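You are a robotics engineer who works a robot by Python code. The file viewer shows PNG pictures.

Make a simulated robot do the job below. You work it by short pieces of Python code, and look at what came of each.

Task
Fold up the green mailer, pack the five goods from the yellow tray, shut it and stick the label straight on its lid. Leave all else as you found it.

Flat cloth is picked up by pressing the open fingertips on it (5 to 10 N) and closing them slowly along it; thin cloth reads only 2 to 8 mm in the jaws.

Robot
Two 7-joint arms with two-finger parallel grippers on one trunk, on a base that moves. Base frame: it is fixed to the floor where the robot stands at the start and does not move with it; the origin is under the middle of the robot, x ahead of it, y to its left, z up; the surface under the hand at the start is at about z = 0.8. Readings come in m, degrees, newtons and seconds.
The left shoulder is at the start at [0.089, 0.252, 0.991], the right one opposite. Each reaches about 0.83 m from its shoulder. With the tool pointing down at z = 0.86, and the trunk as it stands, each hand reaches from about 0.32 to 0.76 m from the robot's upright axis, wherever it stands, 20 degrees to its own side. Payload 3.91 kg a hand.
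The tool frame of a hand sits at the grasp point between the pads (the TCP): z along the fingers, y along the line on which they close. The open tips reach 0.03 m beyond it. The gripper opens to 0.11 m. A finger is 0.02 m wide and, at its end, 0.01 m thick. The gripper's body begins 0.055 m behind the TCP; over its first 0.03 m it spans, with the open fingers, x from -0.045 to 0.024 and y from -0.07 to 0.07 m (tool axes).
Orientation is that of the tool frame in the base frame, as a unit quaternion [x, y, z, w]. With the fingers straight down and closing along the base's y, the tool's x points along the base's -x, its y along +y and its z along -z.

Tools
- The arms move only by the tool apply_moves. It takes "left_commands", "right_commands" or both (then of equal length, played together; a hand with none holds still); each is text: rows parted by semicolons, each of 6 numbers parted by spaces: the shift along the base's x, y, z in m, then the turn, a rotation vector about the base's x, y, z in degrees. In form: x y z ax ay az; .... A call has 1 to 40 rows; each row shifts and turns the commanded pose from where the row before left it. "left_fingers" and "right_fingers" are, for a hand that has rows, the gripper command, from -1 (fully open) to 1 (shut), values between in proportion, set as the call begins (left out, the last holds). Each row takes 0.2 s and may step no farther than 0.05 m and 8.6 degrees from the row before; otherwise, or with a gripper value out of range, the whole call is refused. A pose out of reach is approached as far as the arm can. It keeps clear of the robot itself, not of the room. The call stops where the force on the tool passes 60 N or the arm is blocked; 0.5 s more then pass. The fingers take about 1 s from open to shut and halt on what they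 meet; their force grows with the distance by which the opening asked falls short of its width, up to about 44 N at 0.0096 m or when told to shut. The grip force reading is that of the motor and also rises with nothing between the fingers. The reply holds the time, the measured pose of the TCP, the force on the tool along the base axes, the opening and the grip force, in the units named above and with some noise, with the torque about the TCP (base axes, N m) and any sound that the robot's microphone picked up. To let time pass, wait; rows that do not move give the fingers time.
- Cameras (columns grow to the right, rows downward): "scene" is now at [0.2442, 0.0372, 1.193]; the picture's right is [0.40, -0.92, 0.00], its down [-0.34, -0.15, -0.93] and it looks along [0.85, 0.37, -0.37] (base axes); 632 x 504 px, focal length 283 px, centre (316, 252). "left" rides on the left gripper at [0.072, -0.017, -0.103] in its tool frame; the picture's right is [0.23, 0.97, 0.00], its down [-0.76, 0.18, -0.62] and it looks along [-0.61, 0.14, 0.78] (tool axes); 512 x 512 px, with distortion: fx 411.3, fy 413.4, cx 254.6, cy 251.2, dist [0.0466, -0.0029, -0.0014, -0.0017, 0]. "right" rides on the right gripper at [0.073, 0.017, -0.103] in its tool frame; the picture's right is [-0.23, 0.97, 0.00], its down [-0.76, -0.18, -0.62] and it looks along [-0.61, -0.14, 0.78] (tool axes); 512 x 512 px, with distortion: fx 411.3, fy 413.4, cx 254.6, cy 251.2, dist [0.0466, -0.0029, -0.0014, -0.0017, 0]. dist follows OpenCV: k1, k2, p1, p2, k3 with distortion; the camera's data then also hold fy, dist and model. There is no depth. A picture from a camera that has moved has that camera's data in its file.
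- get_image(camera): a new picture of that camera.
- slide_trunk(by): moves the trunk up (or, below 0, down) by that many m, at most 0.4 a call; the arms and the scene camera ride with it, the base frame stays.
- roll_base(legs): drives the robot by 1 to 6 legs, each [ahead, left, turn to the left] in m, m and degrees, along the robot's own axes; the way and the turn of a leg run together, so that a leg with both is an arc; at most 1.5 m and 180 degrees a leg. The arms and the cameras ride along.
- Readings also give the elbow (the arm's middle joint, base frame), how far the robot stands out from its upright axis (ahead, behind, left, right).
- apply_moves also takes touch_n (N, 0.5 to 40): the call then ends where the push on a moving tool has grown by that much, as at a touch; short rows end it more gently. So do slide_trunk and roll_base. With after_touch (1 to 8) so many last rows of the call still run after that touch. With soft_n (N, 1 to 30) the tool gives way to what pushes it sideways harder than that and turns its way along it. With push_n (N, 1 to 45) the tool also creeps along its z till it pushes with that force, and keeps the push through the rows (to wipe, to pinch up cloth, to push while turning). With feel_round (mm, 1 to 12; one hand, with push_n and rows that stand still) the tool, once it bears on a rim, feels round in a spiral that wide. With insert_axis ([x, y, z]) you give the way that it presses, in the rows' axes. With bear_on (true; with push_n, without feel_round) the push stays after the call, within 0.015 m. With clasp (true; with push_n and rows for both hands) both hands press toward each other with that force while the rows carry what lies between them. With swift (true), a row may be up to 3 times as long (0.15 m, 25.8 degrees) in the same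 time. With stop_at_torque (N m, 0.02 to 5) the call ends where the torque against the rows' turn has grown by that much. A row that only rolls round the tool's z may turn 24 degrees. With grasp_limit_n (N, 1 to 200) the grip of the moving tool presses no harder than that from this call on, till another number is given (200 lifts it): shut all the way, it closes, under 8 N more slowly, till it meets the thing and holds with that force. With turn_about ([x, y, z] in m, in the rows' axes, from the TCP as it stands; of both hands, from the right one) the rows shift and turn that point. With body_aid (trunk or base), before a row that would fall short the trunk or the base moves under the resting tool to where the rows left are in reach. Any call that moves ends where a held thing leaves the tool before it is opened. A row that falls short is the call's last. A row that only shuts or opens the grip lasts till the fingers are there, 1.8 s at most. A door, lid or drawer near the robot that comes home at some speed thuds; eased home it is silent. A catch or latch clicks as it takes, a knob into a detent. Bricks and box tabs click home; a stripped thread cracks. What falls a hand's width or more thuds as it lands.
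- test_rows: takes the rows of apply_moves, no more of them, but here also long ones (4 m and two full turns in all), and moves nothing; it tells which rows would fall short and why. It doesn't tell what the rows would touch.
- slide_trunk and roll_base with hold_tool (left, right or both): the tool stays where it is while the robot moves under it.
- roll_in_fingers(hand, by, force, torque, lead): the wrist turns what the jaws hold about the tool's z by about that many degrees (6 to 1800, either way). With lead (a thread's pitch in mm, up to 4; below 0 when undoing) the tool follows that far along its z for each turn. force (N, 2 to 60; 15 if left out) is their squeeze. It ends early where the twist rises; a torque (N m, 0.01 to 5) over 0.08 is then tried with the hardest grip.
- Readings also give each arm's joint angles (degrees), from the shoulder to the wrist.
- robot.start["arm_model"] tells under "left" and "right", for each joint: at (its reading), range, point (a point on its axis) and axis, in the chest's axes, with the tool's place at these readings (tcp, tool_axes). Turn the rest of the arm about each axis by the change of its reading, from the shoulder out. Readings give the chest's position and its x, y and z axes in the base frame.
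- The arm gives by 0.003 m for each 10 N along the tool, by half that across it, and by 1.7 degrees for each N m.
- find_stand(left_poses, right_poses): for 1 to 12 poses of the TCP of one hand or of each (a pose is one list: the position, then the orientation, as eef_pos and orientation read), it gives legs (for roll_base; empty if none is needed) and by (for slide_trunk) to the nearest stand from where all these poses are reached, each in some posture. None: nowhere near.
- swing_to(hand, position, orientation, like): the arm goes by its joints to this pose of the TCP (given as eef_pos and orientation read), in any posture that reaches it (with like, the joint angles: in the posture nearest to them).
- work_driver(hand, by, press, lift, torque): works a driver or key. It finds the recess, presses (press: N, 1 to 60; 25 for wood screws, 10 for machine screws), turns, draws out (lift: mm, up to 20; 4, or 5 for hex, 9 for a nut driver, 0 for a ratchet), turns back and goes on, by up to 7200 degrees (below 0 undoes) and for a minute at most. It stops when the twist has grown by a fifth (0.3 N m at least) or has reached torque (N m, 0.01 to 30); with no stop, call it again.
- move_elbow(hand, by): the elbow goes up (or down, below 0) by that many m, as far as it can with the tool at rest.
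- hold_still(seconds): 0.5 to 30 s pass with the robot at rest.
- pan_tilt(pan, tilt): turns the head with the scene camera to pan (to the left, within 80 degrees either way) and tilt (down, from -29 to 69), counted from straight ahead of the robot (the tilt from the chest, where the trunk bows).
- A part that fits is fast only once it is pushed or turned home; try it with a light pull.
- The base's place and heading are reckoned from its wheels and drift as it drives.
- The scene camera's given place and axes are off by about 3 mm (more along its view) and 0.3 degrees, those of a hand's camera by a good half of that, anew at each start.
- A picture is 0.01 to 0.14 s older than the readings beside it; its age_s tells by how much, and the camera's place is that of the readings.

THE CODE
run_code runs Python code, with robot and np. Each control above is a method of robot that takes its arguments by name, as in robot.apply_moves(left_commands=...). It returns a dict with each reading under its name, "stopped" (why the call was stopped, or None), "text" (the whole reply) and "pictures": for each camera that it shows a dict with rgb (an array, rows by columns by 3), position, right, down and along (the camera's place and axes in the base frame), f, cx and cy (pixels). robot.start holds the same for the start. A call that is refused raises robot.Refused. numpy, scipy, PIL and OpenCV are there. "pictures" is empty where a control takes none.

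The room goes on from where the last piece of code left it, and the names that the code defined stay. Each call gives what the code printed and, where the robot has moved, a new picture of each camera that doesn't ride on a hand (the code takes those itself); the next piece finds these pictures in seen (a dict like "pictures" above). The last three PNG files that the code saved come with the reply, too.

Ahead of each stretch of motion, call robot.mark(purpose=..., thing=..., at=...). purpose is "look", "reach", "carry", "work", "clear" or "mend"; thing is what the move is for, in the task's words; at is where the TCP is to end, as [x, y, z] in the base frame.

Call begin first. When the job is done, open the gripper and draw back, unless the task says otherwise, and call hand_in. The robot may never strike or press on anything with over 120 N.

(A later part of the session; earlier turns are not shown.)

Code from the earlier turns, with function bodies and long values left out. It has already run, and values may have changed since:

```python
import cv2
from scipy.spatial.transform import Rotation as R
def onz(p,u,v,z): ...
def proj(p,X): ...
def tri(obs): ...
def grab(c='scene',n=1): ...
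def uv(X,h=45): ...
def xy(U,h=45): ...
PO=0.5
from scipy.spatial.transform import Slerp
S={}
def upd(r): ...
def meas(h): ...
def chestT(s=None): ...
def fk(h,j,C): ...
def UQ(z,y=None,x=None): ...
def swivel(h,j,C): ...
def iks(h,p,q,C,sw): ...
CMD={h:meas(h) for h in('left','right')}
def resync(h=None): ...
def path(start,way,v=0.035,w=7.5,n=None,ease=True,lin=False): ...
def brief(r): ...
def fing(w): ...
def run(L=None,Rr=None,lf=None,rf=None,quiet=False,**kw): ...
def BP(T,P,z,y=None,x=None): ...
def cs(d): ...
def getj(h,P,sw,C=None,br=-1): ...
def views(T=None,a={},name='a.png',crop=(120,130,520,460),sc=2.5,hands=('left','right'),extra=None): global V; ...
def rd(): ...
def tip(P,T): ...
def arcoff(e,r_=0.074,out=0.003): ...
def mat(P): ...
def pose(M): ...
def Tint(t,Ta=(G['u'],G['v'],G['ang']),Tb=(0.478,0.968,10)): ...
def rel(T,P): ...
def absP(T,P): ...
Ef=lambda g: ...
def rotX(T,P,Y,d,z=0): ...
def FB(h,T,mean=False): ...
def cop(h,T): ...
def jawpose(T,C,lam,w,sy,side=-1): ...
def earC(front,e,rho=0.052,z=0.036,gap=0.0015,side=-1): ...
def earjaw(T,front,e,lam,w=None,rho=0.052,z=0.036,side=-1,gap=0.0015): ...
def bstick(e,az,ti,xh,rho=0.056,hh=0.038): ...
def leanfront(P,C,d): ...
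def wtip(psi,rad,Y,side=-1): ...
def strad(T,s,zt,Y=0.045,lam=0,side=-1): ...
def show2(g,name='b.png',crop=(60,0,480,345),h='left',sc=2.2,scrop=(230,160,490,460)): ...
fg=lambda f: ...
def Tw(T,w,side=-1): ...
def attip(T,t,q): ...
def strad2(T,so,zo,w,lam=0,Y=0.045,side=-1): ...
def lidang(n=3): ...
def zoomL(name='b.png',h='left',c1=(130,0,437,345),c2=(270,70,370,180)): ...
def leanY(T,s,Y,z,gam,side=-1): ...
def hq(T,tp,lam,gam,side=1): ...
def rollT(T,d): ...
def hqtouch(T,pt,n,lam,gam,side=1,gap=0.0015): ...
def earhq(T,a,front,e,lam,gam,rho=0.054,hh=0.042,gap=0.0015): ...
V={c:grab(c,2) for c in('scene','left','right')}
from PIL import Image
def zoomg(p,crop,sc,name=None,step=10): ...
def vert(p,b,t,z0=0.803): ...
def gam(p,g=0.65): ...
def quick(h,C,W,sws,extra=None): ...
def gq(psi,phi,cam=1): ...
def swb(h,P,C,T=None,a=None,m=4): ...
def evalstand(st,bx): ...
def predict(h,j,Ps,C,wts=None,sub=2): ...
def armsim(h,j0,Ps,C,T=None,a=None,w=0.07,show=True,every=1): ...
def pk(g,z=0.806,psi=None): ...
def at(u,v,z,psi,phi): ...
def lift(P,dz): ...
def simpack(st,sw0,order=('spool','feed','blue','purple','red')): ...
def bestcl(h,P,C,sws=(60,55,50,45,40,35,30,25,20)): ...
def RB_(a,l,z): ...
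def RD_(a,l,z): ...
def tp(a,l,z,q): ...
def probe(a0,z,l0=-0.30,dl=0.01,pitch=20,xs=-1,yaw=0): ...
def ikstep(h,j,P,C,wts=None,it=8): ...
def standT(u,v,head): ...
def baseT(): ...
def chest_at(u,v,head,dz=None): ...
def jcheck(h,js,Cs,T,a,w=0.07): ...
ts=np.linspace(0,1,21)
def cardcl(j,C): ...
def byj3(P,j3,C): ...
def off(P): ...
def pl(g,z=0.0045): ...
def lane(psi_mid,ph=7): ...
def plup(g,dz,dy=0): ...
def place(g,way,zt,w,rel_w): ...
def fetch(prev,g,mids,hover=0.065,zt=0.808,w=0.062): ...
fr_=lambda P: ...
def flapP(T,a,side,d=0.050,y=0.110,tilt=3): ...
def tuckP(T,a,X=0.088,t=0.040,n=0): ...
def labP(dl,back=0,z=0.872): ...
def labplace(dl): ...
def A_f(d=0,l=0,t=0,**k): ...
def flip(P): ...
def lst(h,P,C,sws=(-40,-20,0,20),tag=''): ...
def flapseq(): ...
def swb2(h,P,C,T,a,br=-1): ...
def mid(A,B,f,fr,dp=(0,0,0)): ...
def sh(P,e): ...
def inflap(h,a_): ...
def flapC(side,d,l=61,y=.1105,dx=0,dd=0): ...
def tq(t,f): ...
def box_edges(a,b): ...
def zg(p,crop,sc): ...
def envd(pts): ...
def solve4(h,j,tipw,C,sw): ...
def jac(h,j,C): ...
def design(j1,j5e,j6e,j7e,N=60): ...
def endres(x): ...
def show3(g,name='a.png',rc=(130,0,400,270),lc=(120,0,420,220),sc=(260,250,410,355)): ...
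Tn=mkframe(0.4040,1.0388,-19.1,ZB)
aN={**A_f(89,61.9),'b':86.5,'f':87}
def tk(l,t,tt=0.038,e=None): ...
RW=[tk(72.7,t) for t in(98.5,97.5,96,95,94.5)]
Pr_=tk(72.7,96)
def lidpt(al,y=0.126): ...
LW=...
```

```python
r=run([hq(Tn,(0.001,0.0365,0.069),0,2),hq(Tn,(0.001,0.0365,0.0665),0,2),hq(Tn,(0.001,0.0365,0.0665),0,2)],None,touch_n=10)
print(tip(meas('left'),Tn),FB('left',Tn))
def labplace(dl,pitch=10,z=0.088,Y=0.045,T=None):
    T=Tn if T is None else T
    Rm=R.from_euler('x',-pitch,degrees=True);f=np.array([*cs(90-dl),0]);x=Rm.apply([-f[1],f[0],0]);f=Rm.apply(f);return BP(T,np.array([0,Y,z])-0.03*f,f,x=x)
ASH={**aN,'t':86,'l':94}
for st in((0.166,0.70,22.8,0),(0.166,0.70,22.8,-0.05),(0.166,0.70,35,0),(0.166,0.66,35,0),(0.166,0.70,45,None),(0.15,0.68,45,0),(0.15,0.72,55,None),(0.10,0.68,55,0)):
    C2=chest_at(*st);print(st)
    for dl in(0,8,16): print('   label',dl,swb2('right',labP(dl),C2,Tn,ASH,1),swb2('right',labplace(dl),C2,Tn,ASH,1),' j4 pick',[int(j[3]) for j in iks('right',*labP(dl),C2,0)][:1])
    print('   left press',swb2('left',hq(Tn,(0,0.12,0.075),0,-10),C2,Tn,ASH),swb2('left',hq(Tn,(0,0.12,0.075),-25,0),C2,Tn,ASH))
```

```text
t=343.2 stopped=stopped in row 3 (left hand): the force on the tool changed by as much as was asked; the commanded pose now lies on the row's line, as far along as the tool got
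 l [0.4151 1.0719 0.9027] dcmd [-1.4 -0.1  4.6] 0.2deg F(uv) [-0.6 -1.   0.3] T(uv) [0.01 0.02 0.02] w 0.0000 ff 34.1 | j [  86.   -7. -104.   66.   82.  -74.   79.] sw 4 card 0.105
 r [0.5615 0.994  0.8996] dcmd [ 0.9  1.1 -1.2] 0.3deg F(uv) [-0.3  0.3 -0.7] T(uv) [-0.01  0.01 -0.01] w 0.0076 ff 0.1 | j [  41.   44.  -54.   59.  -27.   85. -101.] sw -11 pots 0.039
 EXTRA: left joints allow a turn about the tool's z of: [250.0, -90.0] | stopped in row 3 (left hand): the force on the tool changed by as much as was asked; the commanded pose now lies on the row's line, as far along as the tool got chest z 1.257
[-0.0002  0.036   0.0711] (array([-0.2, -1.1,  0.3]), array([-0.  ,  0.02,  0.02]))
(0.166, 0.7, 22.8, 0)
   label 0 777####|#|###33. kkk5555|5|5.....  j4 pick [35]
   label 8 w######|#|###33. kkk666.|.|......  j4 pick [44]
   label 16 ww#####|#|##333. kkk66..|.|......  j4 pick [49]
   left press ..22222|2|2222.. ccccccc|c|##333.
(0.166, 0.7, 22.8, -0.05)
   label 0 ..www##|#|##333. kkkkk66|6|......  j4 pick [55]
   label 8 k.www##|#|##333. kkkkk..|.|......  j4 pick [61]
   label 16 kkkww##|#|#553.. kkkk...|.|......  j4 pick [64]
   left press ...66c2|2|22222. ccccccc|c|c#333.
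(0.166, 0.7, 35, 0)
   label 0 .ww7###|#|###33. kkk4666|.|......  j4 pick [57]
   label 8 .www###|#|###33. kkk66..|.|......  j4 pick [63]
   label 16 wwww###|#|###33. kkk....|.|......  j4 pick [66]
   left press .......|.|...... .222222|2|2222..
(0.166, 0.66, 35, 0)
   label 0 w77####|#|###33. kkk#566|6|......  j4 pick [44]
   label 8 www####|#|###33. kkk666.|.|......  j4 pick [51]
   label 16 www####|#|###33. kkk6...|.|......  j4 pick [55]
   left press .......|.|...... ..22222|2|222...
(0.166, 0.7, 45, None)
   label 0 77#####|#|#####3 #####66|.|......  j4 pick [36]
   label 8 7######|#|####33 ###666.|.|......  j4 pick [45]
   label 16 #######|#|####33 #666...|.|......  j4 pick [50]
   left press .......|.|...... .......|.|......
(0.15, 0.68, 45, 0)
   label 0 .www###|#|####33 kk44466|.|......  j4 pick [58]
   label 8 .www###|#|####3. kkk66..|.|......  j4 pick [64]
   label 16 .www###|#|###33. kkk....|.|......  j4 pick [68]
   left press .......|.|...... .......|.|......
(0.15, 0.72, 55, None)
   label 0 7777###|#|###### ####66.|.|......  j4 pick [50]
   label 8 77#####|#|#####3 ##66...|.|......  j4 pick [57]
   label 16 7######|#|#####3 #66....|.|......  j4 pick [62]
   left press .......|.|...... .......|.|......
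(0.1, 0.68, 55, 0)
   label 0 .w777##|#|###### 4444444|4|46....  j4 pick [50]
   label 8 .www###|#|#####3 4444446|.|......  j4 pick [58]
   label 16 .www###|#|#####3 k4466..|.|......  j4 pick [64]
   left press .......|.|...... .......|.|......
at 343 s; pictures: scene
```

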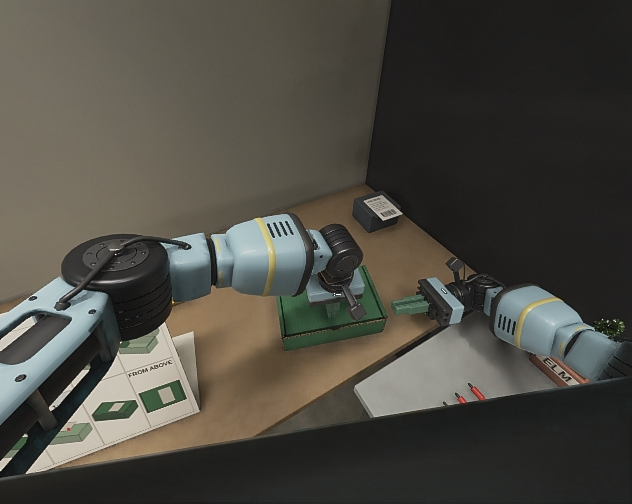

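```python
C=chestT();C3=chest_at(0.166,0.70,22.8,-0.01)
HL=hq(Tn,(-0.05,0.065,0.20),-20,0)
LW=path(CMD['left'],[hq(Tn,(-0.002,0.037,0.10),-2,2),HL],v=0.035)
RW=path(CMD['right'],[(CMD['right'][0]+xy([0.005,0.03,0.085]),CMD['right'][1])],n=len(LW))
jl=armsim('left',S['left_joint angles'],LW,C,Tn,ASH,w=0)[0][-1];jr=armsim('right',S['right_joint angles'],RW,C,Tn,ASH,w=0.03)[0][-1]
f=np.array([*cs(85),0]);PW=(xy(np.array([0.735,1.19,1.0])-0.03*f),UQ(f,x=[-f[1],f[0],0]))
for sw in(-30,-15,0):
    j2=getj('right',PW,sw,C,br=1);print(sw,j2.round(0));jcheck('right',[jr+(j2-jr)*t for t in ts],[C]*21,Tn,ASH,0.03)
j2=getj('right',PW,-15,C,br=1)
for t in ts[::4]:
    j=jr+(j2-jr)*t;p_,r_,Pj,_=fk('right',j,C);print(uv(p_).round(3),uv(Pj[5]).round(3),uv(Pj[3]).round(3))
print(swb2('left',HL,C3,Tn,ASH),swb2('right',lift(PW,-0.07),C3,Tn,ASH,1))
```

```text
n 7 end [ 93.  16. -90.  87.  90. -69.  73.] sw -3 {'Fbox': '12@0', 'mar': '17@0'}
  n 7 end [ 47.  48. -52.  70. -26.  80. -90.] sw -14 {'Awood': '55@0', 'Agrey': '52@0', 'Apots': '44@0', 'Abons': '41@0', 'Hwood': '49@0', 'Hgrey': '54@0', 'Fbox': '24@0', 'mar': '31@0'}
-30 [ 39.  42. -35.  76.  17.   5. 123.]
right {'Awall': '85@0', 'Abons': '60@0'}
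-15 [ 48.  49. -53.  76.  72.  13.  79.]
right {'Awall': '85@0', 'Abons': '60@0', 'Hwall': '86@17'}
0 [ 60.  53. -75.  76.  89.  22.  74.]
right {'Awall': '85@0', 'Abons': '60@0'}
[0.566 1.023 0.986] [0.745 0.961 0.986] [0.676 0.675 1.079]
[0.591 1.073 1.034] [0.739 0.963 0.989] [0.676 0.675 1.079]
[0.636 1.112 1.063] [0.734 0.965 0.991] [0.676 0.675 1.079]
[0.685 1.139 1.064] [0.728 0.967 0.994] [0.676 0.675 1.08 ]
[0.721 1.154 1.039] [0.722 0.969 0.997] [0.676 0.675 1.08 ]
[0.732 1.16  1.   ] [0.716 0.971 1.   ] [0.677 0.675 1.081]
..cccc#|#|###335 kkk7###|#|##33..
at 343 s; pictures: none, as the robot has not moved
```

```python
robot.mark(purpose='clear',thing='lid of the green mailer',at=[float(x) for x in HL[0]])
r=run(LW,RW,rf=fing(0.030))
views(Tn,ASH,'a.png',crop=(250,240,440,380),sc=5)
Image.fromarray(V['left']['rgb'][:345]).resize((1280,862),Image.LANCZOS).save('b.png')
```

```text
t=345.0 stopped=None
 l [0.3695 1.1205 1.0283] dcmd [ 1.2  0.5 -1.5] 0.2deg F(uv) [-0.5 -0.2  0.3] T(uv) [-0.02  0.04  0.01] w 0.0000 ff 34.5 | j [ 92.  16. -89.  87.  90. -69.  73.] sw -3 card 0.103
 r [0.5675 1.0225 0.9836] dcmd [ 1.9 -0.4 -2.2] 0.2deg F(uv) [-0.2 -0.5  1. ] T(uv) [0.01 0.01 0.03] w 0.0305 ff 0.1 | j [ 47.  48. -52.  69. -26.  80. -90.] sw -15 bons 0.059
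 EXTRA: left joints allow a turn about the tool's z of: [240.0, -100.0] | right joints allow a turn about the tool's z of: [290.0, -90.0] chest z 1.257
at 345 s; pictures: scene, a.png, b.png
```

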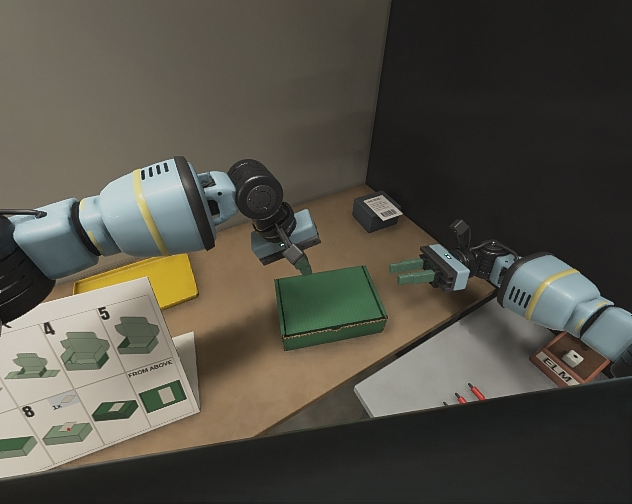

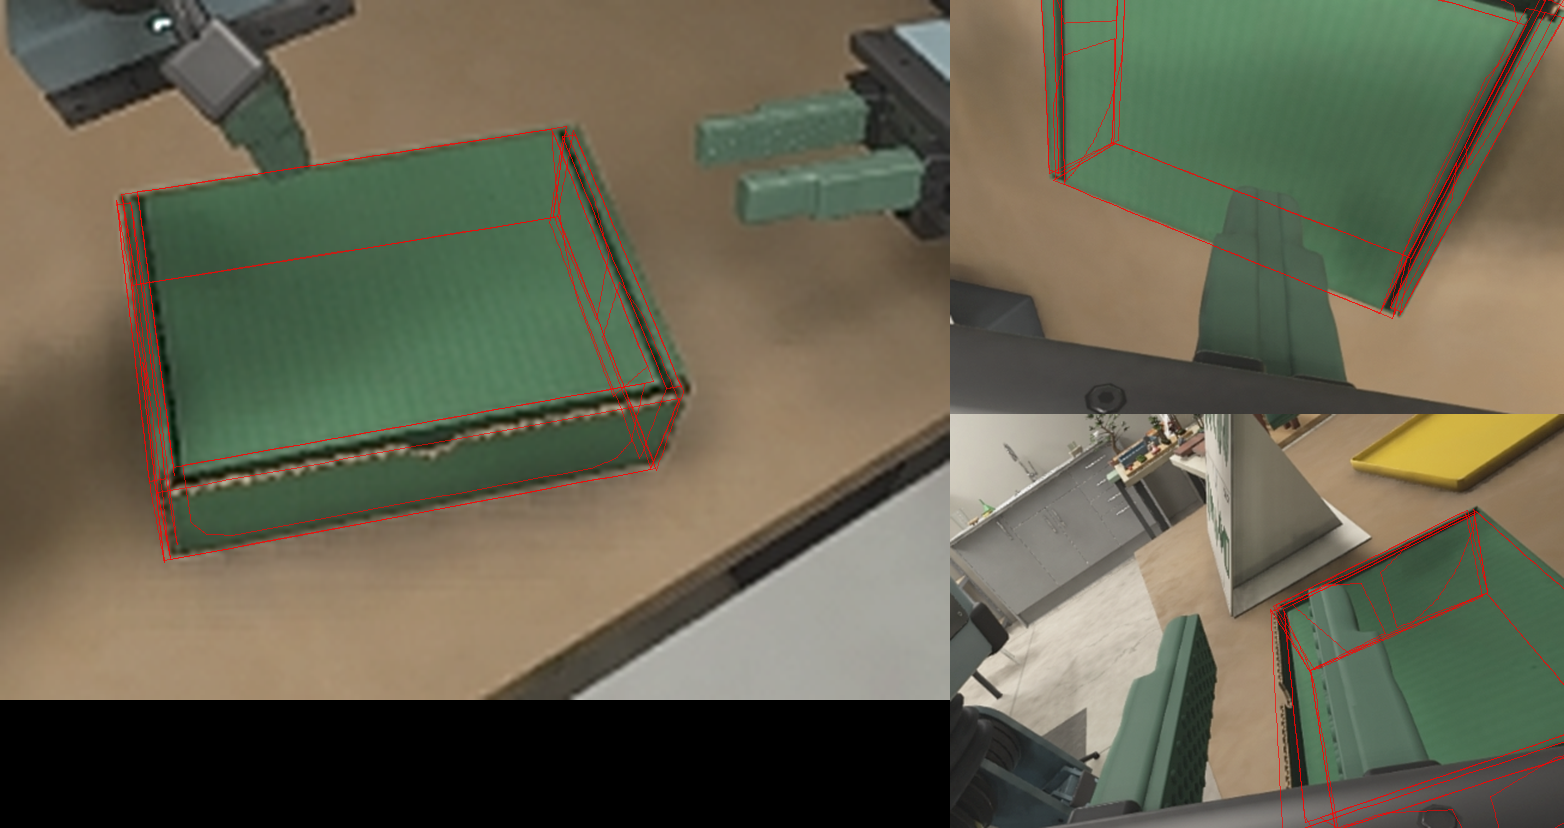

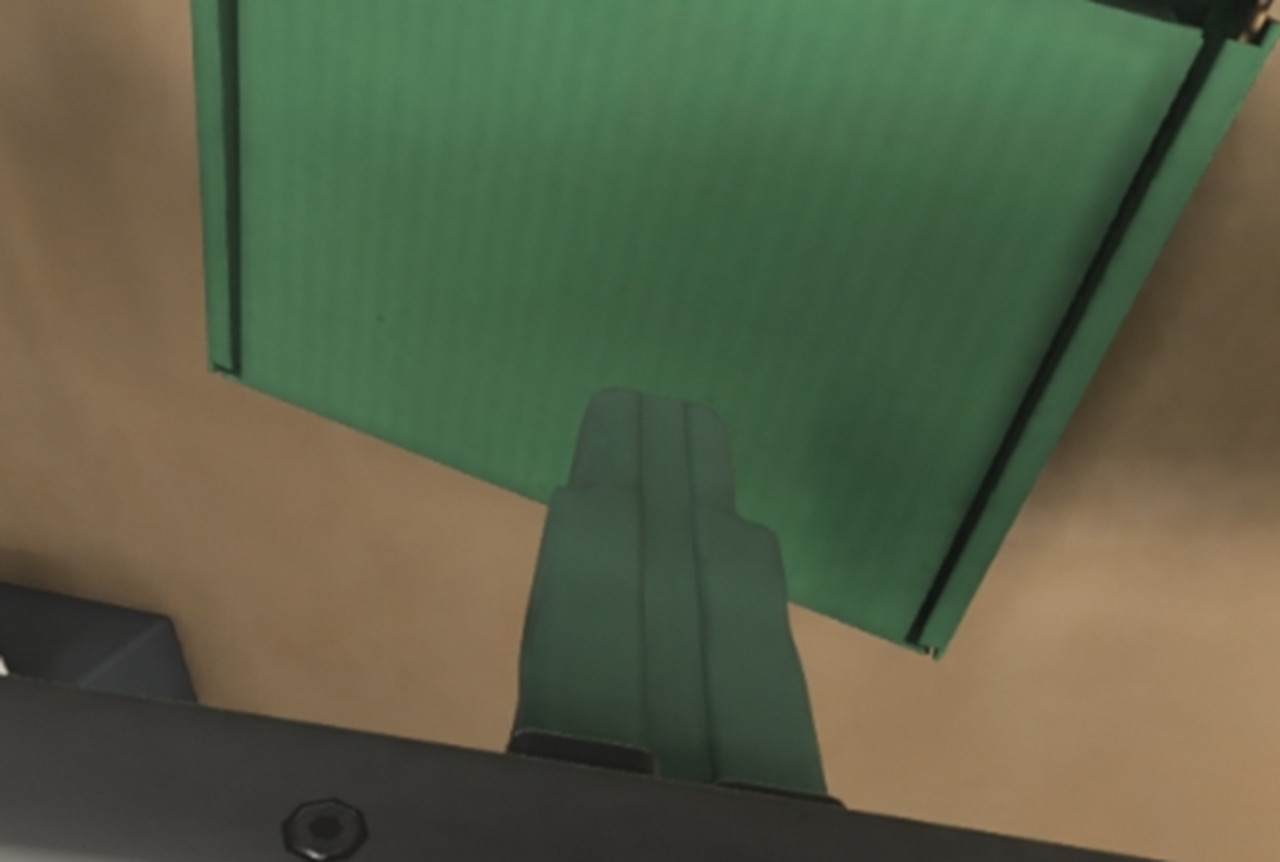

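```python
import time
from PIL import Image
ps={c:grab(c) for c in ['scene','left','right']}
im=Image.new('RGB',(632+512+512,512))
im.paste(Image.fromarray(np.asarray(ps['scene']['rgb']).astype(np.uint8)),(0,0))
im.paste(Image.fromarray(np.asarray(ps['left']['rgb']).astype(np.uint8)),(632,0))
im.paste(Image.fromarray(np.asarray(ps['right']['rgb']).astype(np.uint8)),(632+512,0))
im.save('all.png')
```

```text
at 345 s; pictures: all.png
```

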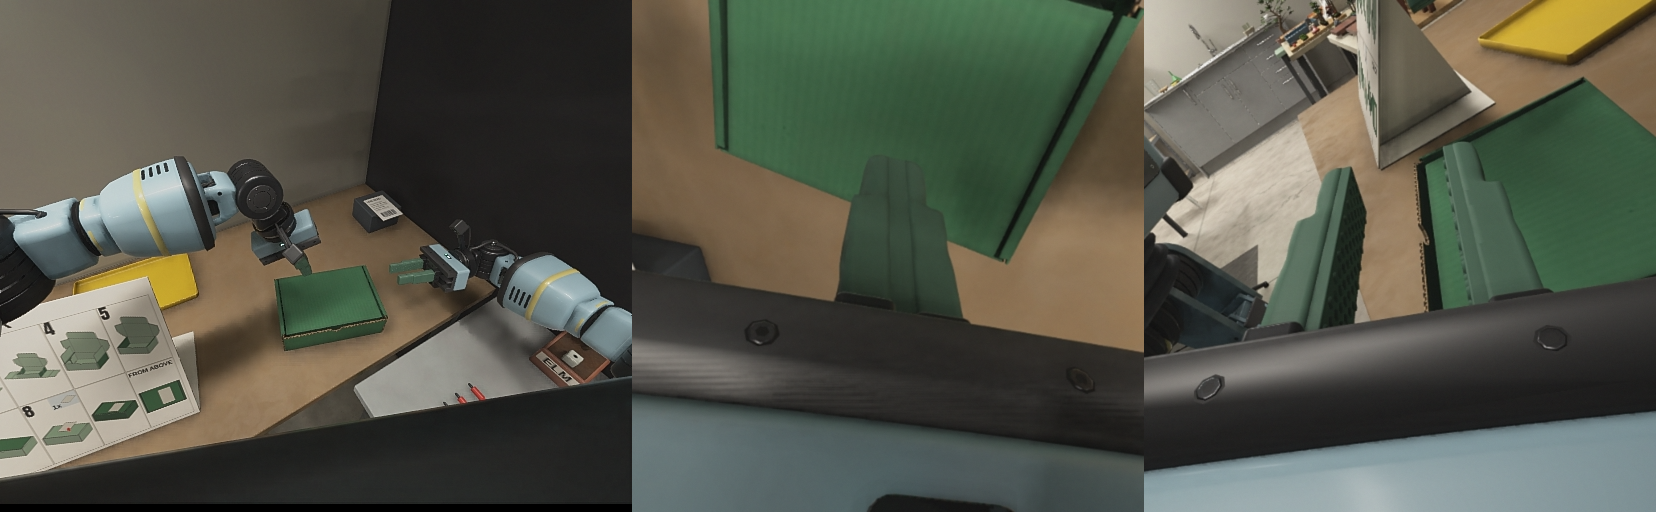

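```python
p=grab('scene',6)
a=Image.fromarray(p['rgb']).crop((20,350,210,480)).resize((190*5,130*5),Image.LANCZOS)
b=Image.fromarray(p['rgb']).crop((340,180,420,240)).resize((80*9,60*9),Image.LANCZOS)
im=Image.new('RGB',(950+720,650));im.paste(a,(0,0));im.paste(b,(950,0));im.save('z.png')
print({k:v for k,v in S.items() if k not in('pictures','text')})
```

```text
{'stopped': None, 't': 345.0, 'left_eef_pos': [1.0536, 0.531, 1.0283], 'left_orientation': [-0.219, 0.96, -0.169, 0.039], 'left_contact_force': [-0.5, 0.2, 0.3], 'left_ft_torque': [0.01, 0.04, 0.01], 'left_gripper_width': 0.0, 'left_finger_force': 34.5, 'left_joint angles': [92.3, 15.7, -89.3, 86.7, 89.6, -69.4, 73.0], 'left_elbow': [0.7992, 0.7979, 1.2191], 'right_eef_pos': [1.1243, 0.3217, 0.9836], 'right_orientation': [-0.45, -0.546, -0.293, 0.643], 'right_contact_force': [-0.5, -0.2, 1.0], 'right_ft_torque': [0.01, 0.0, 0.03], 'right_gripper_width': 0.0305, 'right_finger_force': 0.1, 'right_joint angles': [46.6, 48.1, -51.5, 69.3, -26.2, 80.1, -90.1], 'right_elbow': [0.9564, 0.0021, 1.0774], 'trunk travel left (down, up)': [-0.508, 0.006], 'robot x, y, heading': [0.6125, 0.3774, 22.8], 'stands out': [0.517, 0.28, 0.375, 0.56], 'chest position': [0.5997, 0.3771, 1.2572], 'chest axes': [[0.9121, 0.3814, -0.1506], [-0.3858, 0.9226, -0.0001], [0.1389, 0.0582, 0.9886]], 'head pan, tilt': [-8.0, 45.9], "left joints allow a turn about the tool's z of": [240.0, -100.0], "right joints allow a turn about the tool's z of": [290.0, -90.0], 'stopped in row 6 (left hand)': "the force on the tool changed by as much as was asked; the commanded pose now lies on the row's line, as far along as the tool got", 'left_mean force': [-0.14, 0.01, 0.68], 'right_mean force': [0.8, 1.3, 1.63], 'heard': 'click, click', 'stopped in row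 3 (left hand)': "the force on the tool changed by as much as was asked; the commanded pose now lies on the row's line, as far along as the tool got"}
at 345 s; pictures: z.png
```

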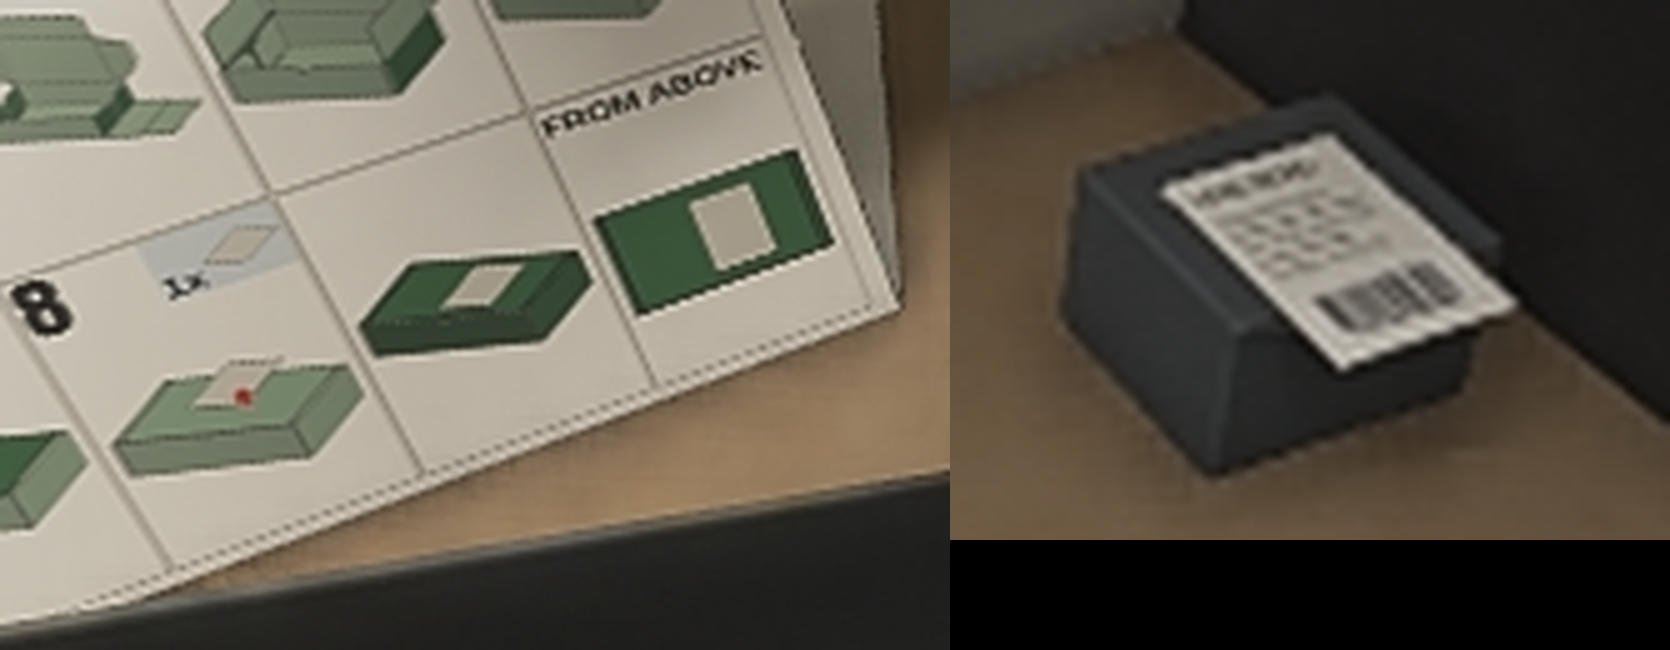

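```python
p=grab('scene',12)
img=p['rgb']
c=Image.fromarray(img).crop((130,370,200,425)).resize((70*16,55*16),Image.BICUBIC);c.save('z.png')
# homography from lid corners in the panel
src=np.array([[595,217],[797,150],[835,243],[638,315]],float)/5+[20,350]-0.5
dst=np.array([[0,0],[220,0],[220,160],[0,160]],float)*3+100
Hh=cv2.getPerspectiveTransform(src.astype('f'),dst.astype('f'))
w=cv2.warpPerspective(img,Hh,(860,680),flags=cv2.INTER_CUBIC);Image.fromarray(w).save('z2.png')
g=w.astype(float).mean(2)
prof=g[300:380].mean(0);print([ (i,int(prof[i])) for i in range(60,820,10)])
prof=g[:,440:520].mean(1);print([ (i,int(prof[i])) for i in range(60,640,10)])
```

```text
[(60, 144), (70, 175), (80, 171), (90, 123), (100, 63), (110, 40), (120, 50), (130, 68), (140, 69), (150, 66), (160, 65), (170, 65), (180, 65), (190, 65), (200, 65), (210, 65), (220, 65), (230, 65), (240, 65), (250, 65), (260, 65), (270, 65), (280, 65), (290, 66), (300, 66), (310, 66), (320, 66), (330, 66), (340, 65), (350, 62), (360, 61), (370, 87), (380, 140), (390, 165), (400, 156), (410, 152), (420, 152), (430, 152), (440, 151), (450, 151), (460, 151), (470, 151), (480, 151), (490, 151), (500, 151), (510, 151), (520, 151), (530, 150), (540, 151), (550, 155), (560, 165), (570, 141), (580, 83), (590, 55), (600, 60), (610, 64), (620, 65), (630, 65), (640, 65), (650, 65), (660, 65), (670, 65), (680, 65), (690, 67), (700, 69), (710, 61), (720, 48), (730, 48), (740, 48), (750, 55), (760, 117), (770, 183), (780, 186), (790, 160), (800, 152), (810, 163)]
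[(60, 175), (70, 186), (80, 183), (90, 146), (100, 93), (110, 59), (120, 52), (130, 56), (140, 57), (150, 54), (160, 63), (170, 95), (180, 137), (190, 162), (200, 163), (210, 154), (220, 150), (230, 149), (240, 150), (250, 150), (260, 150), (270, 150), (280, 150), (290, 150), (300, 151), (310, 151), (320, 151), (330, 151), (340, 151), (350, 151), (360, 151), (370, 151), (380, 151), (390, 151), (400, 151), (410, 151), (420, 151), (430, 151), (440, 151), (450, 151), (460, 150), (470, 151), (480, 155), (490, 164), (500, 166), (510, 142), (520, 97), (530, 63), (540, 56), (550, 59), (560, 51), (570, 45), (580, 70), (590, 128), (600, 182), (610, 198), (620, 188), (630, 179)]
at 345 s; pictures: z.png, z2.png
```

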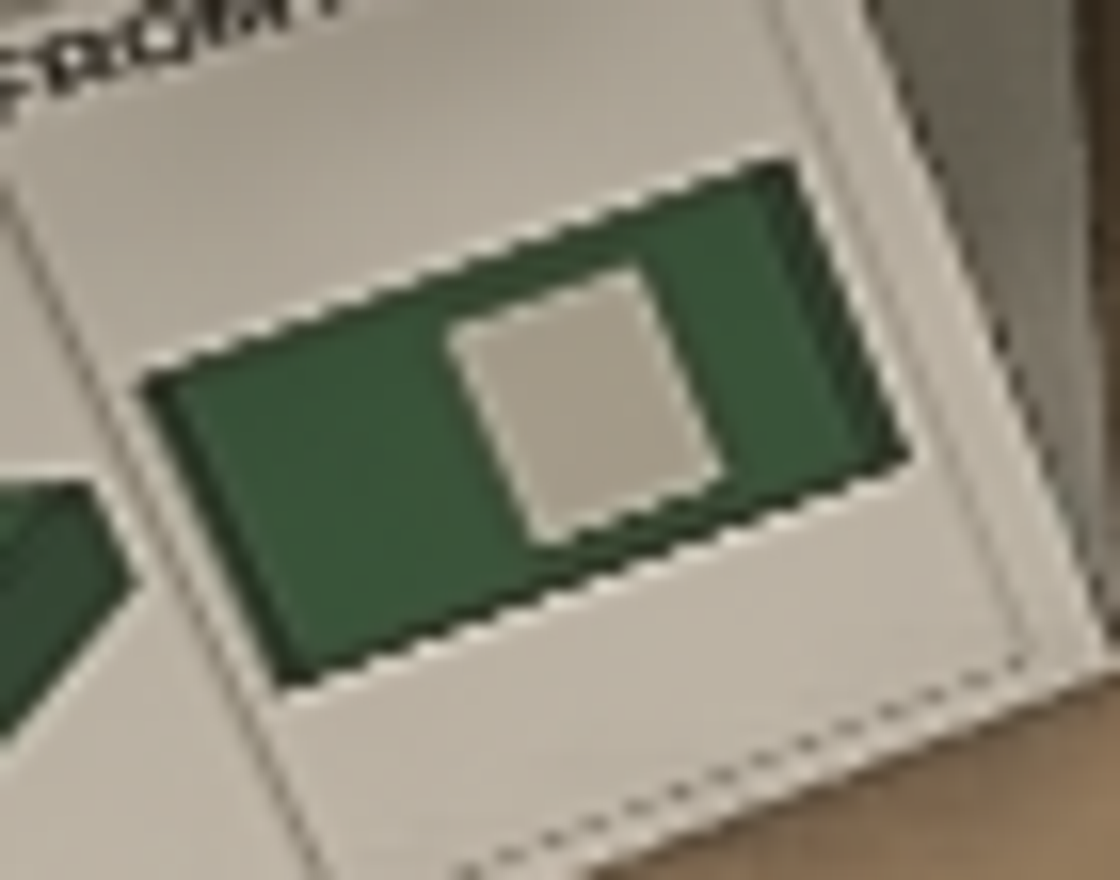

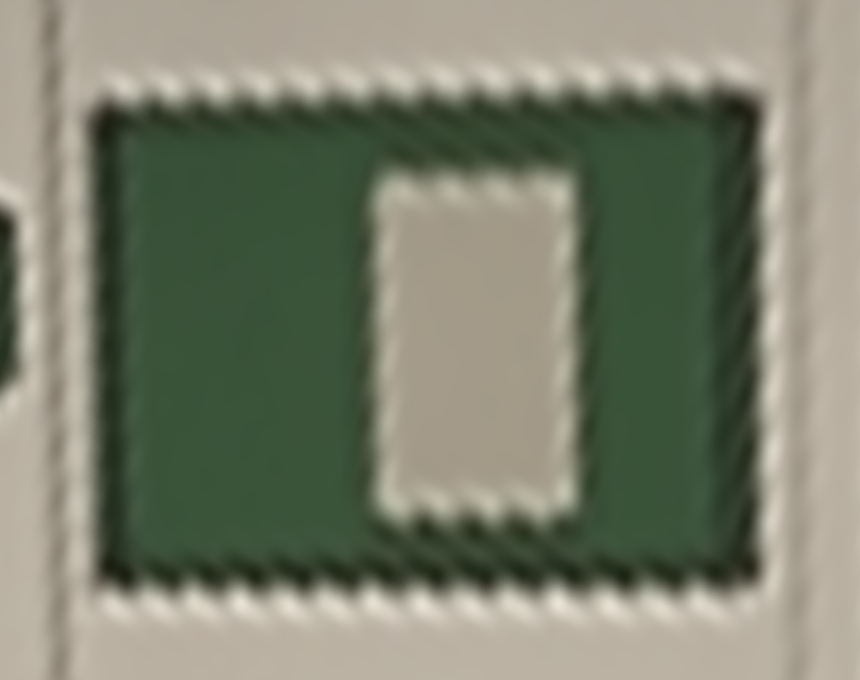

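```python
C0=chestT();j0=np.array(S['right_joint angles'],float)
jW=getj('right',PW,-5,C0,br=1);print(jW.round(0))
js=[j0+(jW-j0)*t for t in np.linspace(0,1,21)]
jcheck('right',js,[C0]*21,Tn,ASH,0.03)
for j in js[::4]: print(uv(fk('right',j,C0)[0]).round(3))
print(robot.find_stand(right_poses=[list(labP(0)[0])+list(labP(0)[1].as_quat())]))
```

```text
[ 56.  52. -68.  76.  85.  19.  74.]
right {'Awall': '85@0', 'Abons': '59@0', 'Hwall': '88@17'}
[0.566 1.023 0.983]
[0.589 1.071 1.036]
[0.632 1.11  1.067]
[0.68  1.138 1.069]
[0.718 1.155 1.043]
[0.732 1.16  1.   ]
{'stopped': None, 'text': 'legs: []\nby: -0.3', 'legs': [], 'by': -0.3, 'pictures': {}}
at 345 s; pictures: scene
```

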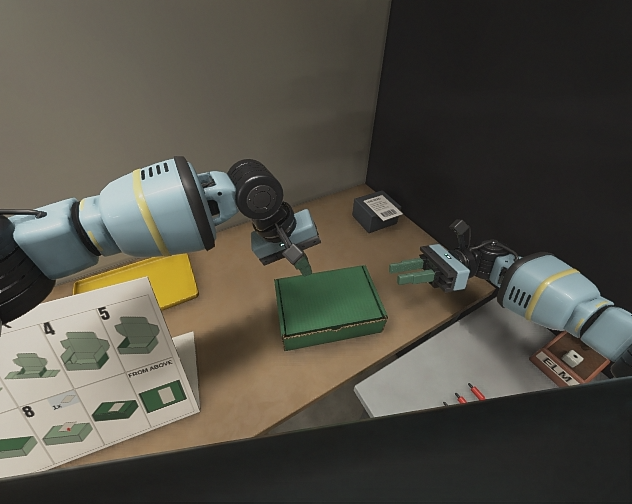

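```python
print(uv(np.array([0.6125,0.3774,0])))
for dz in (None,0.0,-0.01,-0.03,-0.05):
    C=chest_at(0.166,0.700,22.8,dz)
    print(dz,C[:3,3].round(3),np.degrees(np.arcsin(-C[2,0])).round(1))
    for nm,P in (('pre',labP(0,0.045)),('lab',labP(0)),('place',labplace(0,8,0.088,0.045))):
        print('  ',nm,swb2('right',P,C,Tn,ASH,1),swb2('right',P,C,Tn,ASH,-1), 'dist %.3f'%np.linalg.norm(P[0]-(C@np.array([0,0,0,1]))[:3]))
    print('   HL',swb2('left',HL,C,Tn,ASH,-1))
```

```text
[0.1662 0.7    0.    ]
None [0.603 0.375 1.257] 8.9
   pre .......|.|...... .......|.|...... dist 0.891
   lab .......|.|...... .......|.|...... dist 0.921
   place #####55|5|55.... .....77|7|33.... dist 0.569
   HL .666###|#|##333.
0.0 [0.642 0.39  1.199] 20.8
   pre .gw7###|#|###33. ggw..5#|#|###33. dist 0.833
   lab 777####|#|###33. #55..55|#|###33. dist 0.863
   place kkk#556|6|6..... kk....7|6|6..... dist 0.501
   HL ..cccc#|#|###335
-0.01 [0.644 0.391 1.189] 21.5
   pre .ggw###|#|###33. ggg..5#|#|###33. dist 0.828
   lab w777###|#|###33. w55..55|#|###33. dist 0.858
   place kkkk556|6|...... kkk...7|6|...... dist 0.493
   HL ..cccc#|#|###335
-0.03 [0.648 0.392 1.169] 23.1
   pre ...gw##|#|###33. kggg.5#|#|###33. dist 0.817
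   lab .www###|#|###33. www..5#|#|###33. dist 0.847
   place kkkk566|6|...... kkk....|6|...... dist 0.478
   HL ...ccc#|#|###335
-0.05 [0.652 0.394 1.149] 24.6
   pre k..gppb|b|b#33.. kkkg.pb|b|b#33.. dist 0.806
   lab ..www##|#|##333. kww..5#|#|##333. dist 0.836
   place kkkkk66|6|...... kkk....|6|...... dist 0.463
   HL ...cccc|#|###115
at 345 s; pictures: none, as the robot has not moved
```

```python
dzs=np.linspace(0.058,0.0,13)
def Cint(t):
    A=chestT();B=chest_at(0.166,0.700,22.8,0.0);T=np.eye(4)
    T[:3,:3]=Slerp([0,1],R.from_matrix([A[:3,:3],B[:3,:3]]))(t).as_matrix();T[:3,3]=A[:3,3]*(1-t)+B[:3,3]*t;return T
Cs=[Cint(t) for t in np.linspace(0,1,13)]
j=np.array(S['left_joint angles'],float);jl=[]
for C in Cs:
    j=ikstep('left',j,CMD['left'],C);jl.append(j)
print(jl[-1].round(0),swivel('left',jl[-1],Cs[-1]))
jcheck('left',jl,Cs,Tn,ASH,0.0)
for sw in(-20,-10,0,10,20):
    jj=getj('left',HL,sw,Cs[-1]);print(sw,jj.round(0),end=' ');jcheck('left',[jj],[Cs[-1]],Tn,ASH,0.0)
```

```text
[107.  19. -83.  98.  90. -77.  82.] -6.5333227135774985
left {'Acard': '58@12'}
-20 [ 97.  16. -71.  98.  82. -87.  81.] left {'Acard': '17@0'}
-10 [105.  18. -80.  98.  88. -79.  82.] left {'Acard': '46@0'}
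0 [112.  19. -89.  98.  94. -71.  82.] left {'Acard': '82@0'}
10 [120.  19. -98.  98. 101. -64.  81.] left {}
20 [ 127.   17. -107.   98.  108.  -56.   78.] left {}
at 345 s; pictures: none, as the robot has not moved
```

```python
robot.mark(purpose='reach',thing='label',at=[float(x) for x in labP(0)[0]])
r=upd(robot.swing_to(hand='right',position=[float(x) for x in PW[0]],orientation=[float(x) for x in PW[1].as_quat()],like=[float(x) for x in jW]))
brief(r);print(r['text'][:600]);resync('right')
print(S['right_joint angles'],uv(meas('right')[0]).round(4),S['chest position'])
```

```text
t=349.5 stopped=None
 l [0.3695 1.1207 1.0284] dcmd [ 1.1  0.8 -1.4] 0.2deg F(uv) [ 0.2 -0.1  0.1] T(uv) [0.01 0.01 0.01] w 0.0000 ff 33.9 | j [ 92.  16. -89.  87.  90. -70.  73.] sw -3 card 0.102
 r [0.7321 1.1592 0.9995] dcmd [166.5 136.3  13.7] 122.6deg F(uv) [-0.7 -0.3  0.3] T(uv) [-0.01 -0.   -0.02] w 0.0305 ff 0.0 | j [ 54.  51. -64.  76.  83.  18.  74.] sw -7 bons 0.079 chest z 1.258
t: 349.5
left_eef_pos: [1.0537, 0.5312, 1.0284]
left_orientation: [-0.219, 0.96, -0.168, 0.039]
left_contact_force: [0.1, -0.2, 0.1]
left_ft_torque: [0.01, 0.0, 0.01]
left_gripper_width: 0.0
left_finger_force: 33.9
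left_joint angles: [92.3, 15.7, -89.3, 86.7, 89.6, -69.5, 73.0]
left_elbow: [0.7992, 0.7979, 1.2191]
right_eef_pos: [1.3374, 0.302, 0.9995]
right_orientation: [0.299, 0.639, 0.643, 0.299]
right_contact_force: [-0.7, 0.3, 0.3]
right_ft_torque: [-0.01, 0.01, -0.02]
right_gripper_width: 0.0305
right_finger_force: 0.0
right_joint angles: [53.7, 51.2, -64.5, 76.2, 83.1, 18.0, 74.0]
right
[53.7, 51.2, -64.5, 76.2, 83.1, 18.0, 74.0] [0.7321 1.1592 0.9995] [0.6007, 0.3774, 1.2576]
at 350 s; pictures: scene
```

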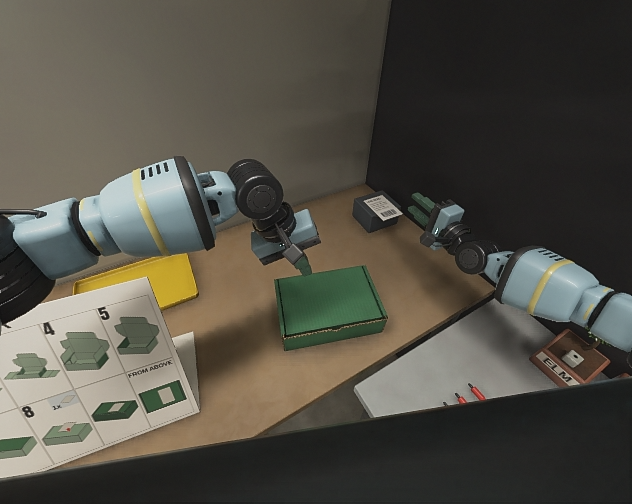

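```python
LAB1=grab('right',4);SC1=grab('scene',6)
Image.fromarray(LAB1['rgb']).resize((1024,1024),Image.LANCZOS).save('r.png')
LC=np.array([(0.7366,1.2702),(0.815,1.2643),(0.826,1.3813),(0.746,1.386)])
for c in LC: print(proj(LAB1,xy([*c,0.872])))
```

```text
[[ 24.5754 147.4626]]
[[ 93.7664 255.7631]]
[[134.0298 172.5829]]
[[89.5243 80.6076]]
at 350 s; pictures: r.png
```

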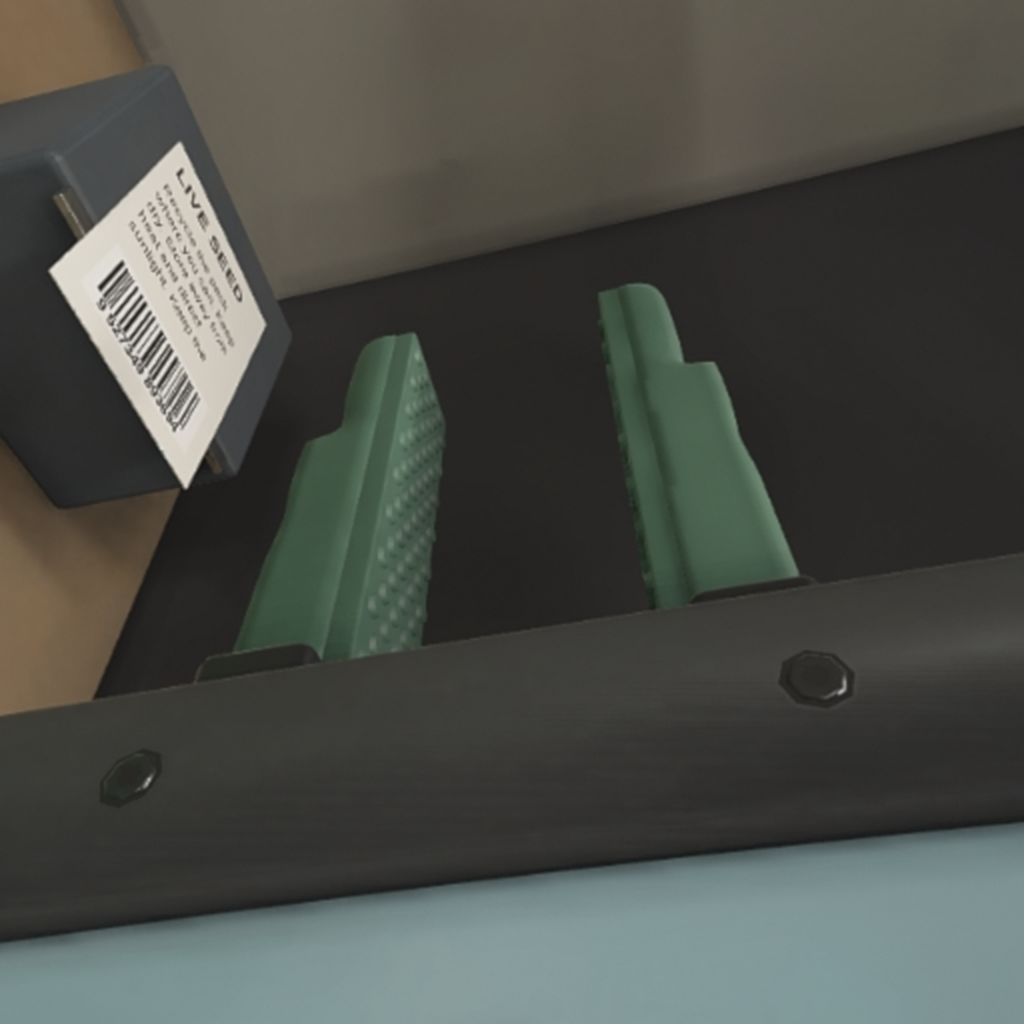

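```python
print('PO',PO)
from scipy.ndimage import map_coordinates
def quadfit(p,c0,half=3.0,chan=None,trim=0.12,sign=1):
    g=p['rgb'].astype(float).mean(2) if chan is None else chan(p['rgb'].astype(float))
    c0=np.array(c0,float);lines=[];cen=c0.mean(0)
    for it in range(3):
        lines=[]
        for i in range(4):
            a,b=c0[i],c0[(i+1)%4];d=(b-a)/np.linalg.norm(b-a);n=np.array([d[1],-d[0]]);n*=np.sign(n@(a-cen));pts=[]
            for t in np.linspace(trim,1-trim,40):
                m=a+(b-a)*t;s=np.linspace(-half,half,49);q=m[None]+s[:,None]*n
                v=map_coordinates(g,[q[:,1]-PO,q[:,0]-PO],order=3,mode='nearest');dv=-np.gradient(v)*sign;k=dv.argmax()
                w=np.clip(dv-0.5*dv[k],0,None);w[np.abs(s-s[k])>1.5]=0
                if w.sum()>0: pts.append(m+n*(w@s)/w.sum())
            pts=np.array(pts)
            for _ in range(3):
                mu=pts.mean(0);vv=np.linalg.svd(pts-mu)[2];e=(pts-mu)@vv[1];pts=pts[np.abs(e)<max(2*e.std(),0.15)]
            lines.append((mu,vv[0]))
        new=[]
        for i in range(4):
            (m1,d1),(m2,d2)=lines[i-1],lines[i];t=np.linalg.solve(np.c_[d1,-d2],m2-m1);new.append(m1+t[0]*d1)
        c0=np.array(new)
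    return c0
cr=quadfit(LAB1,np.array([(50,271),(186,489),(266,324),(181,142)])/2,half=2.5)
cs_=quadfit(SC1,np.array([proj(SC1,xy([*c,0.872]))[0] for c in LC]),half=2.0)
print(cr,cs_)
for a,b in zip(cr,cs_):
    X=tri([(LAB1,*a),(SC1,*b)]);print(X)
```

```text
PO 0.5
[[ 24.6098 135.7669]
 [ 93.3793 245.6746]
 [133.4184 162.6616]
 [ 90.4945  70.4391]] [[383.2241 220.8088]
 [403.3781 213.9636]
 [382.3172 195.0408]
 [363.3199 200.8065]]
(array([1.4118, 0.3801, 0.8787]), [array([1. , 0.2]), array([-0. ,  0.1])])
(array([1.4596, 0.3223, 0.8799]), [array([1.8, 0.8]), array([-0.3,  0.2])])
(array([1.548 , 0.3966, 0.8792]), [array([1.2, 0.6]), array([-0.2,  0.2])])
(array([1.4989, 0.4544, 0.8791]), [array([1.1, 0.4]), array([-0.1,  0.2])])
at 350 s; pictures: none, as the robot has not moved
```

```python
L3=np.array([uv(tri([(LAB1,*a),(SC1,*b)])[0]) for a,b in zip(cr,cs_)]);print(L3.round(4))
print([np.linalg.norm(L3[i]-L3[(i+1)%4]).round(4) for i in range(4)])
for z in (0.876,0.878,0.879,0.880,0.882):
    Q=np.array([uv(onz(LAB1,*a,z)) for a in cr]);Q=Q.reshape(4,-1)
    e=[Q[(i+1)%4]-Q[i] for i in range(4)]
    print(z,Q[:,:2].round(4).tolist(),[np.linalg.norm(x).round(4) for x in e],[np.degrees(np.arctan2(x[1],x[0])).round(1) for x in e])
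# bar ends, block corners
for nm,px,z in(('barL',(58,196),0.877),('barR',(214,472),0.877),('blkFL',(50,155),0.877),('blkFR',(236,474),0.877),('blkBL',(165,67),0.877),('blkFRbot',(58,506),0.8)):
    print(nm,uv(onz(LAB1,px[0]/2,px[1]/2,z)).round(4))
Image.fromarray(gam(LAB1,0.6)['rgb'] if isinstance(gam(LAB1,0.6),dict) else np.asarray(gam(LAB1,0.6))).crop((0,20,170,270)).resize((170*5,250*5),Image.LANCZOS).save('r.png')
```

```text
[[0.7295 1.267  0.8787]
 [0.8042 1.26   0.8799]
 [0.8141 1.3751 0.8792]
 [0.7385 1.3812 0.8791]]
[np.float64(0.075), np.float64(0.1155), np.float64(0.0758), np.float64(0.1145)]
0.876 [[0.7306, 1.2705], [0.8069, 1.2646], [0.8164, 1.3808], [0.7397, 1.387]] [np.float64(0.0765), np.float64(0.1166), np.float64(0.0769), np.float64(0.1169)] [np.float64(-4.4), np.float64(85.3), np.float64(175.3), np.float64(-94.5)]
0.878 [[0.7295, 1.2675], [0.8046, 1.2617], [0.814, 1.3762], [0.7385, 1.3824]] [np.float64(0.0754), np.float64(0.1149), np.float64(0.0758), np.float64(0.1153)] [np.float64(-4.4), np.float64(85.3), np.float64(175.3), np.float64(-94.5)]
0.879 [[0.7289, 1.266], [0.8035, 1.2603], [0.8128, 1.374], [0.7378, 1.3801]] [np.float64(0.0748), np.float64(0.1141), np.float64(0.0752), np.float64(0.1144)] [np.float64(-4.4), np.float64(85.3), np.float64(175.3), np.float64(-94.5)]
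0.88 [[0.7283, 1.2645], [0.8024, 1.2588], [0.8116, 1.3717], [0.7372, 1.3778]] [np.float64(0.0743), np.float64(0.1133), np.float64(0.0747), np.float64(0.1136)] [np.float64(-4.4), np.float64(85.3), np.float64(175.3), np.float64(-94.5)]
0.882 [[0.7272, 1.2616], [0.8002, 1.2559], [0.8092, 1.3672], [0.7359, 1.3732]] [np.float64(0.0732), np.float64(0.1116), np.float64(0.0736), np.float64(0.1119)] [np.float64(-4.4), np.float64(85.3), np.float64(175.3), np.float64(-94.5)]
barL [0.7198 1.2925 0.877 ]
barR [0.8147 1.2824 0.877 ]
blkFL [0.7116 1.3003 0.877 ]
blkFR [0.8261 1.2938 0.877 ]
blkBL [0.7189 1.4021 0.877 ]
blkFRbot [0.8303 1.3009 0.8   ]
at 350 s; pictures: r.png
```

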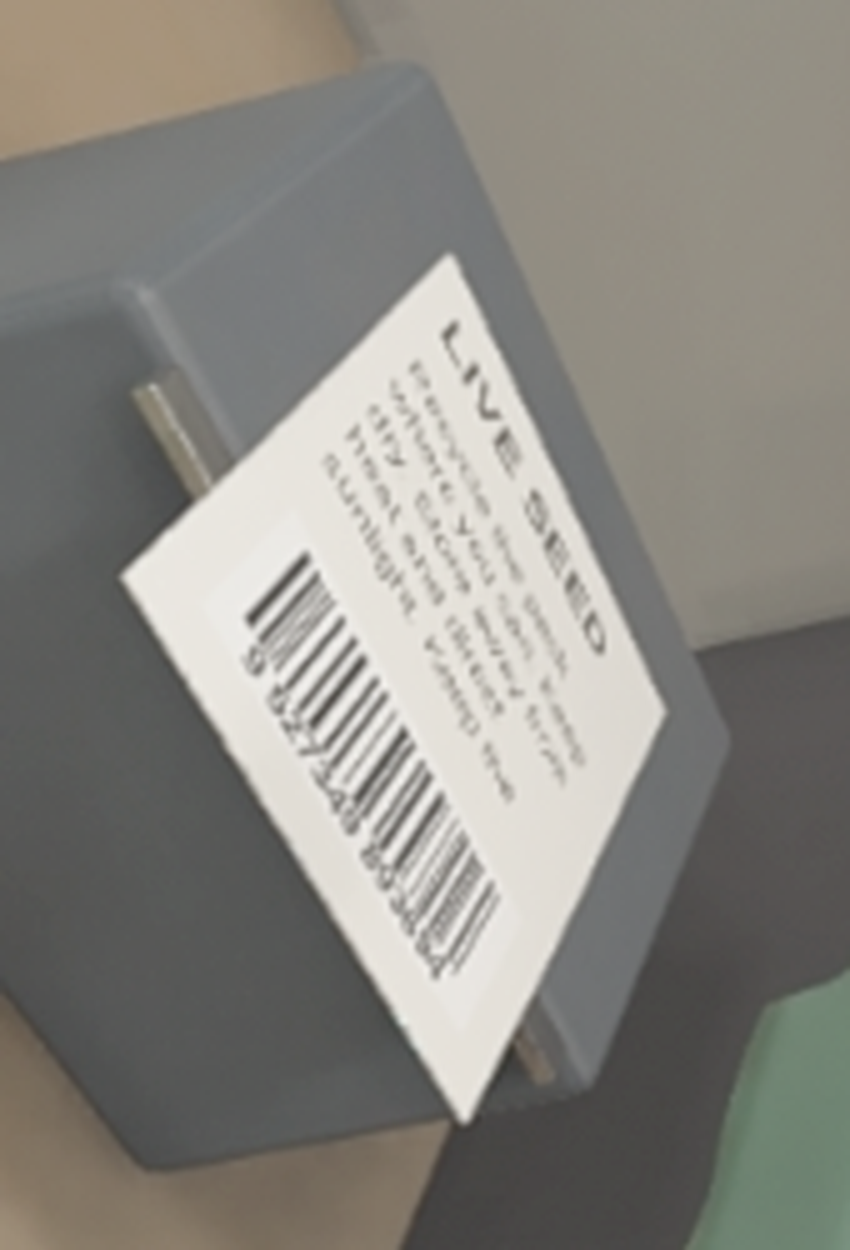

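```python
LFE=np.array([0.7667,1.2640,0.8787]);LAZ=85.4
def labP(dl=0,back=0,z=None,depth=0.018):
    f=np.array([*cs(LAZ-dl),0]);e=np.array([*cs(LAZ),0]);t=LFE+depth*e
    if z is not None: t[2]=z
    return (xy(t-(0.03+back)*f),UQ(f,x=[-f[1],f[0],0]))
robot.mark(purpose='reach',thing='label',at=[float(x) for x in labP(0)[0]])
r=upd(robot.slide_trunk(by=-0.06,hold_tool='left'));brief(r);resync('right')
print(S['chest position'],S['chest axes'][0],S['trunk travel left (down, up)'])
print(uv(meas('right')[0]).round(4),(meas('right')[1]*PW[1].inv()).as_rotvec(degrees=True).round(1))
```

```text
t=351.2 stopped=None
 l [0.3693 1.1208 1.0287] dcmd [ 1.   0.9 -1.1] 0.2deg F(uv) [ 0.2  0.4 -0.6] T(uv) [-0.04 -0.02  0.03] w 0.0000 ff 33.3 | j [108.  18. -84.  97.  91. -76.  82.] sw -6 card 0.061
 r [0.7316 1.1592 0.9411] dcmd [ -0.6   0.  -58.4] 0.5deg F(uv) [0.7 0.6 0.1] T(uv) [-0.04  0.01  0.  ] w 0.0305 ff 0.0 | j [ 43.  47. -31.  87.  71.   4.  70.] sw -27 bons 0.044 chest z 1.197
[0.6361, 0.3914, 1.1973] [0.8618, 0.3604, -0.357] [-0.448, 0.066]
[0.7316 1.1592 0.9411] [-0.1  0.1  0.1]
at 351 s; pictures: scene
```

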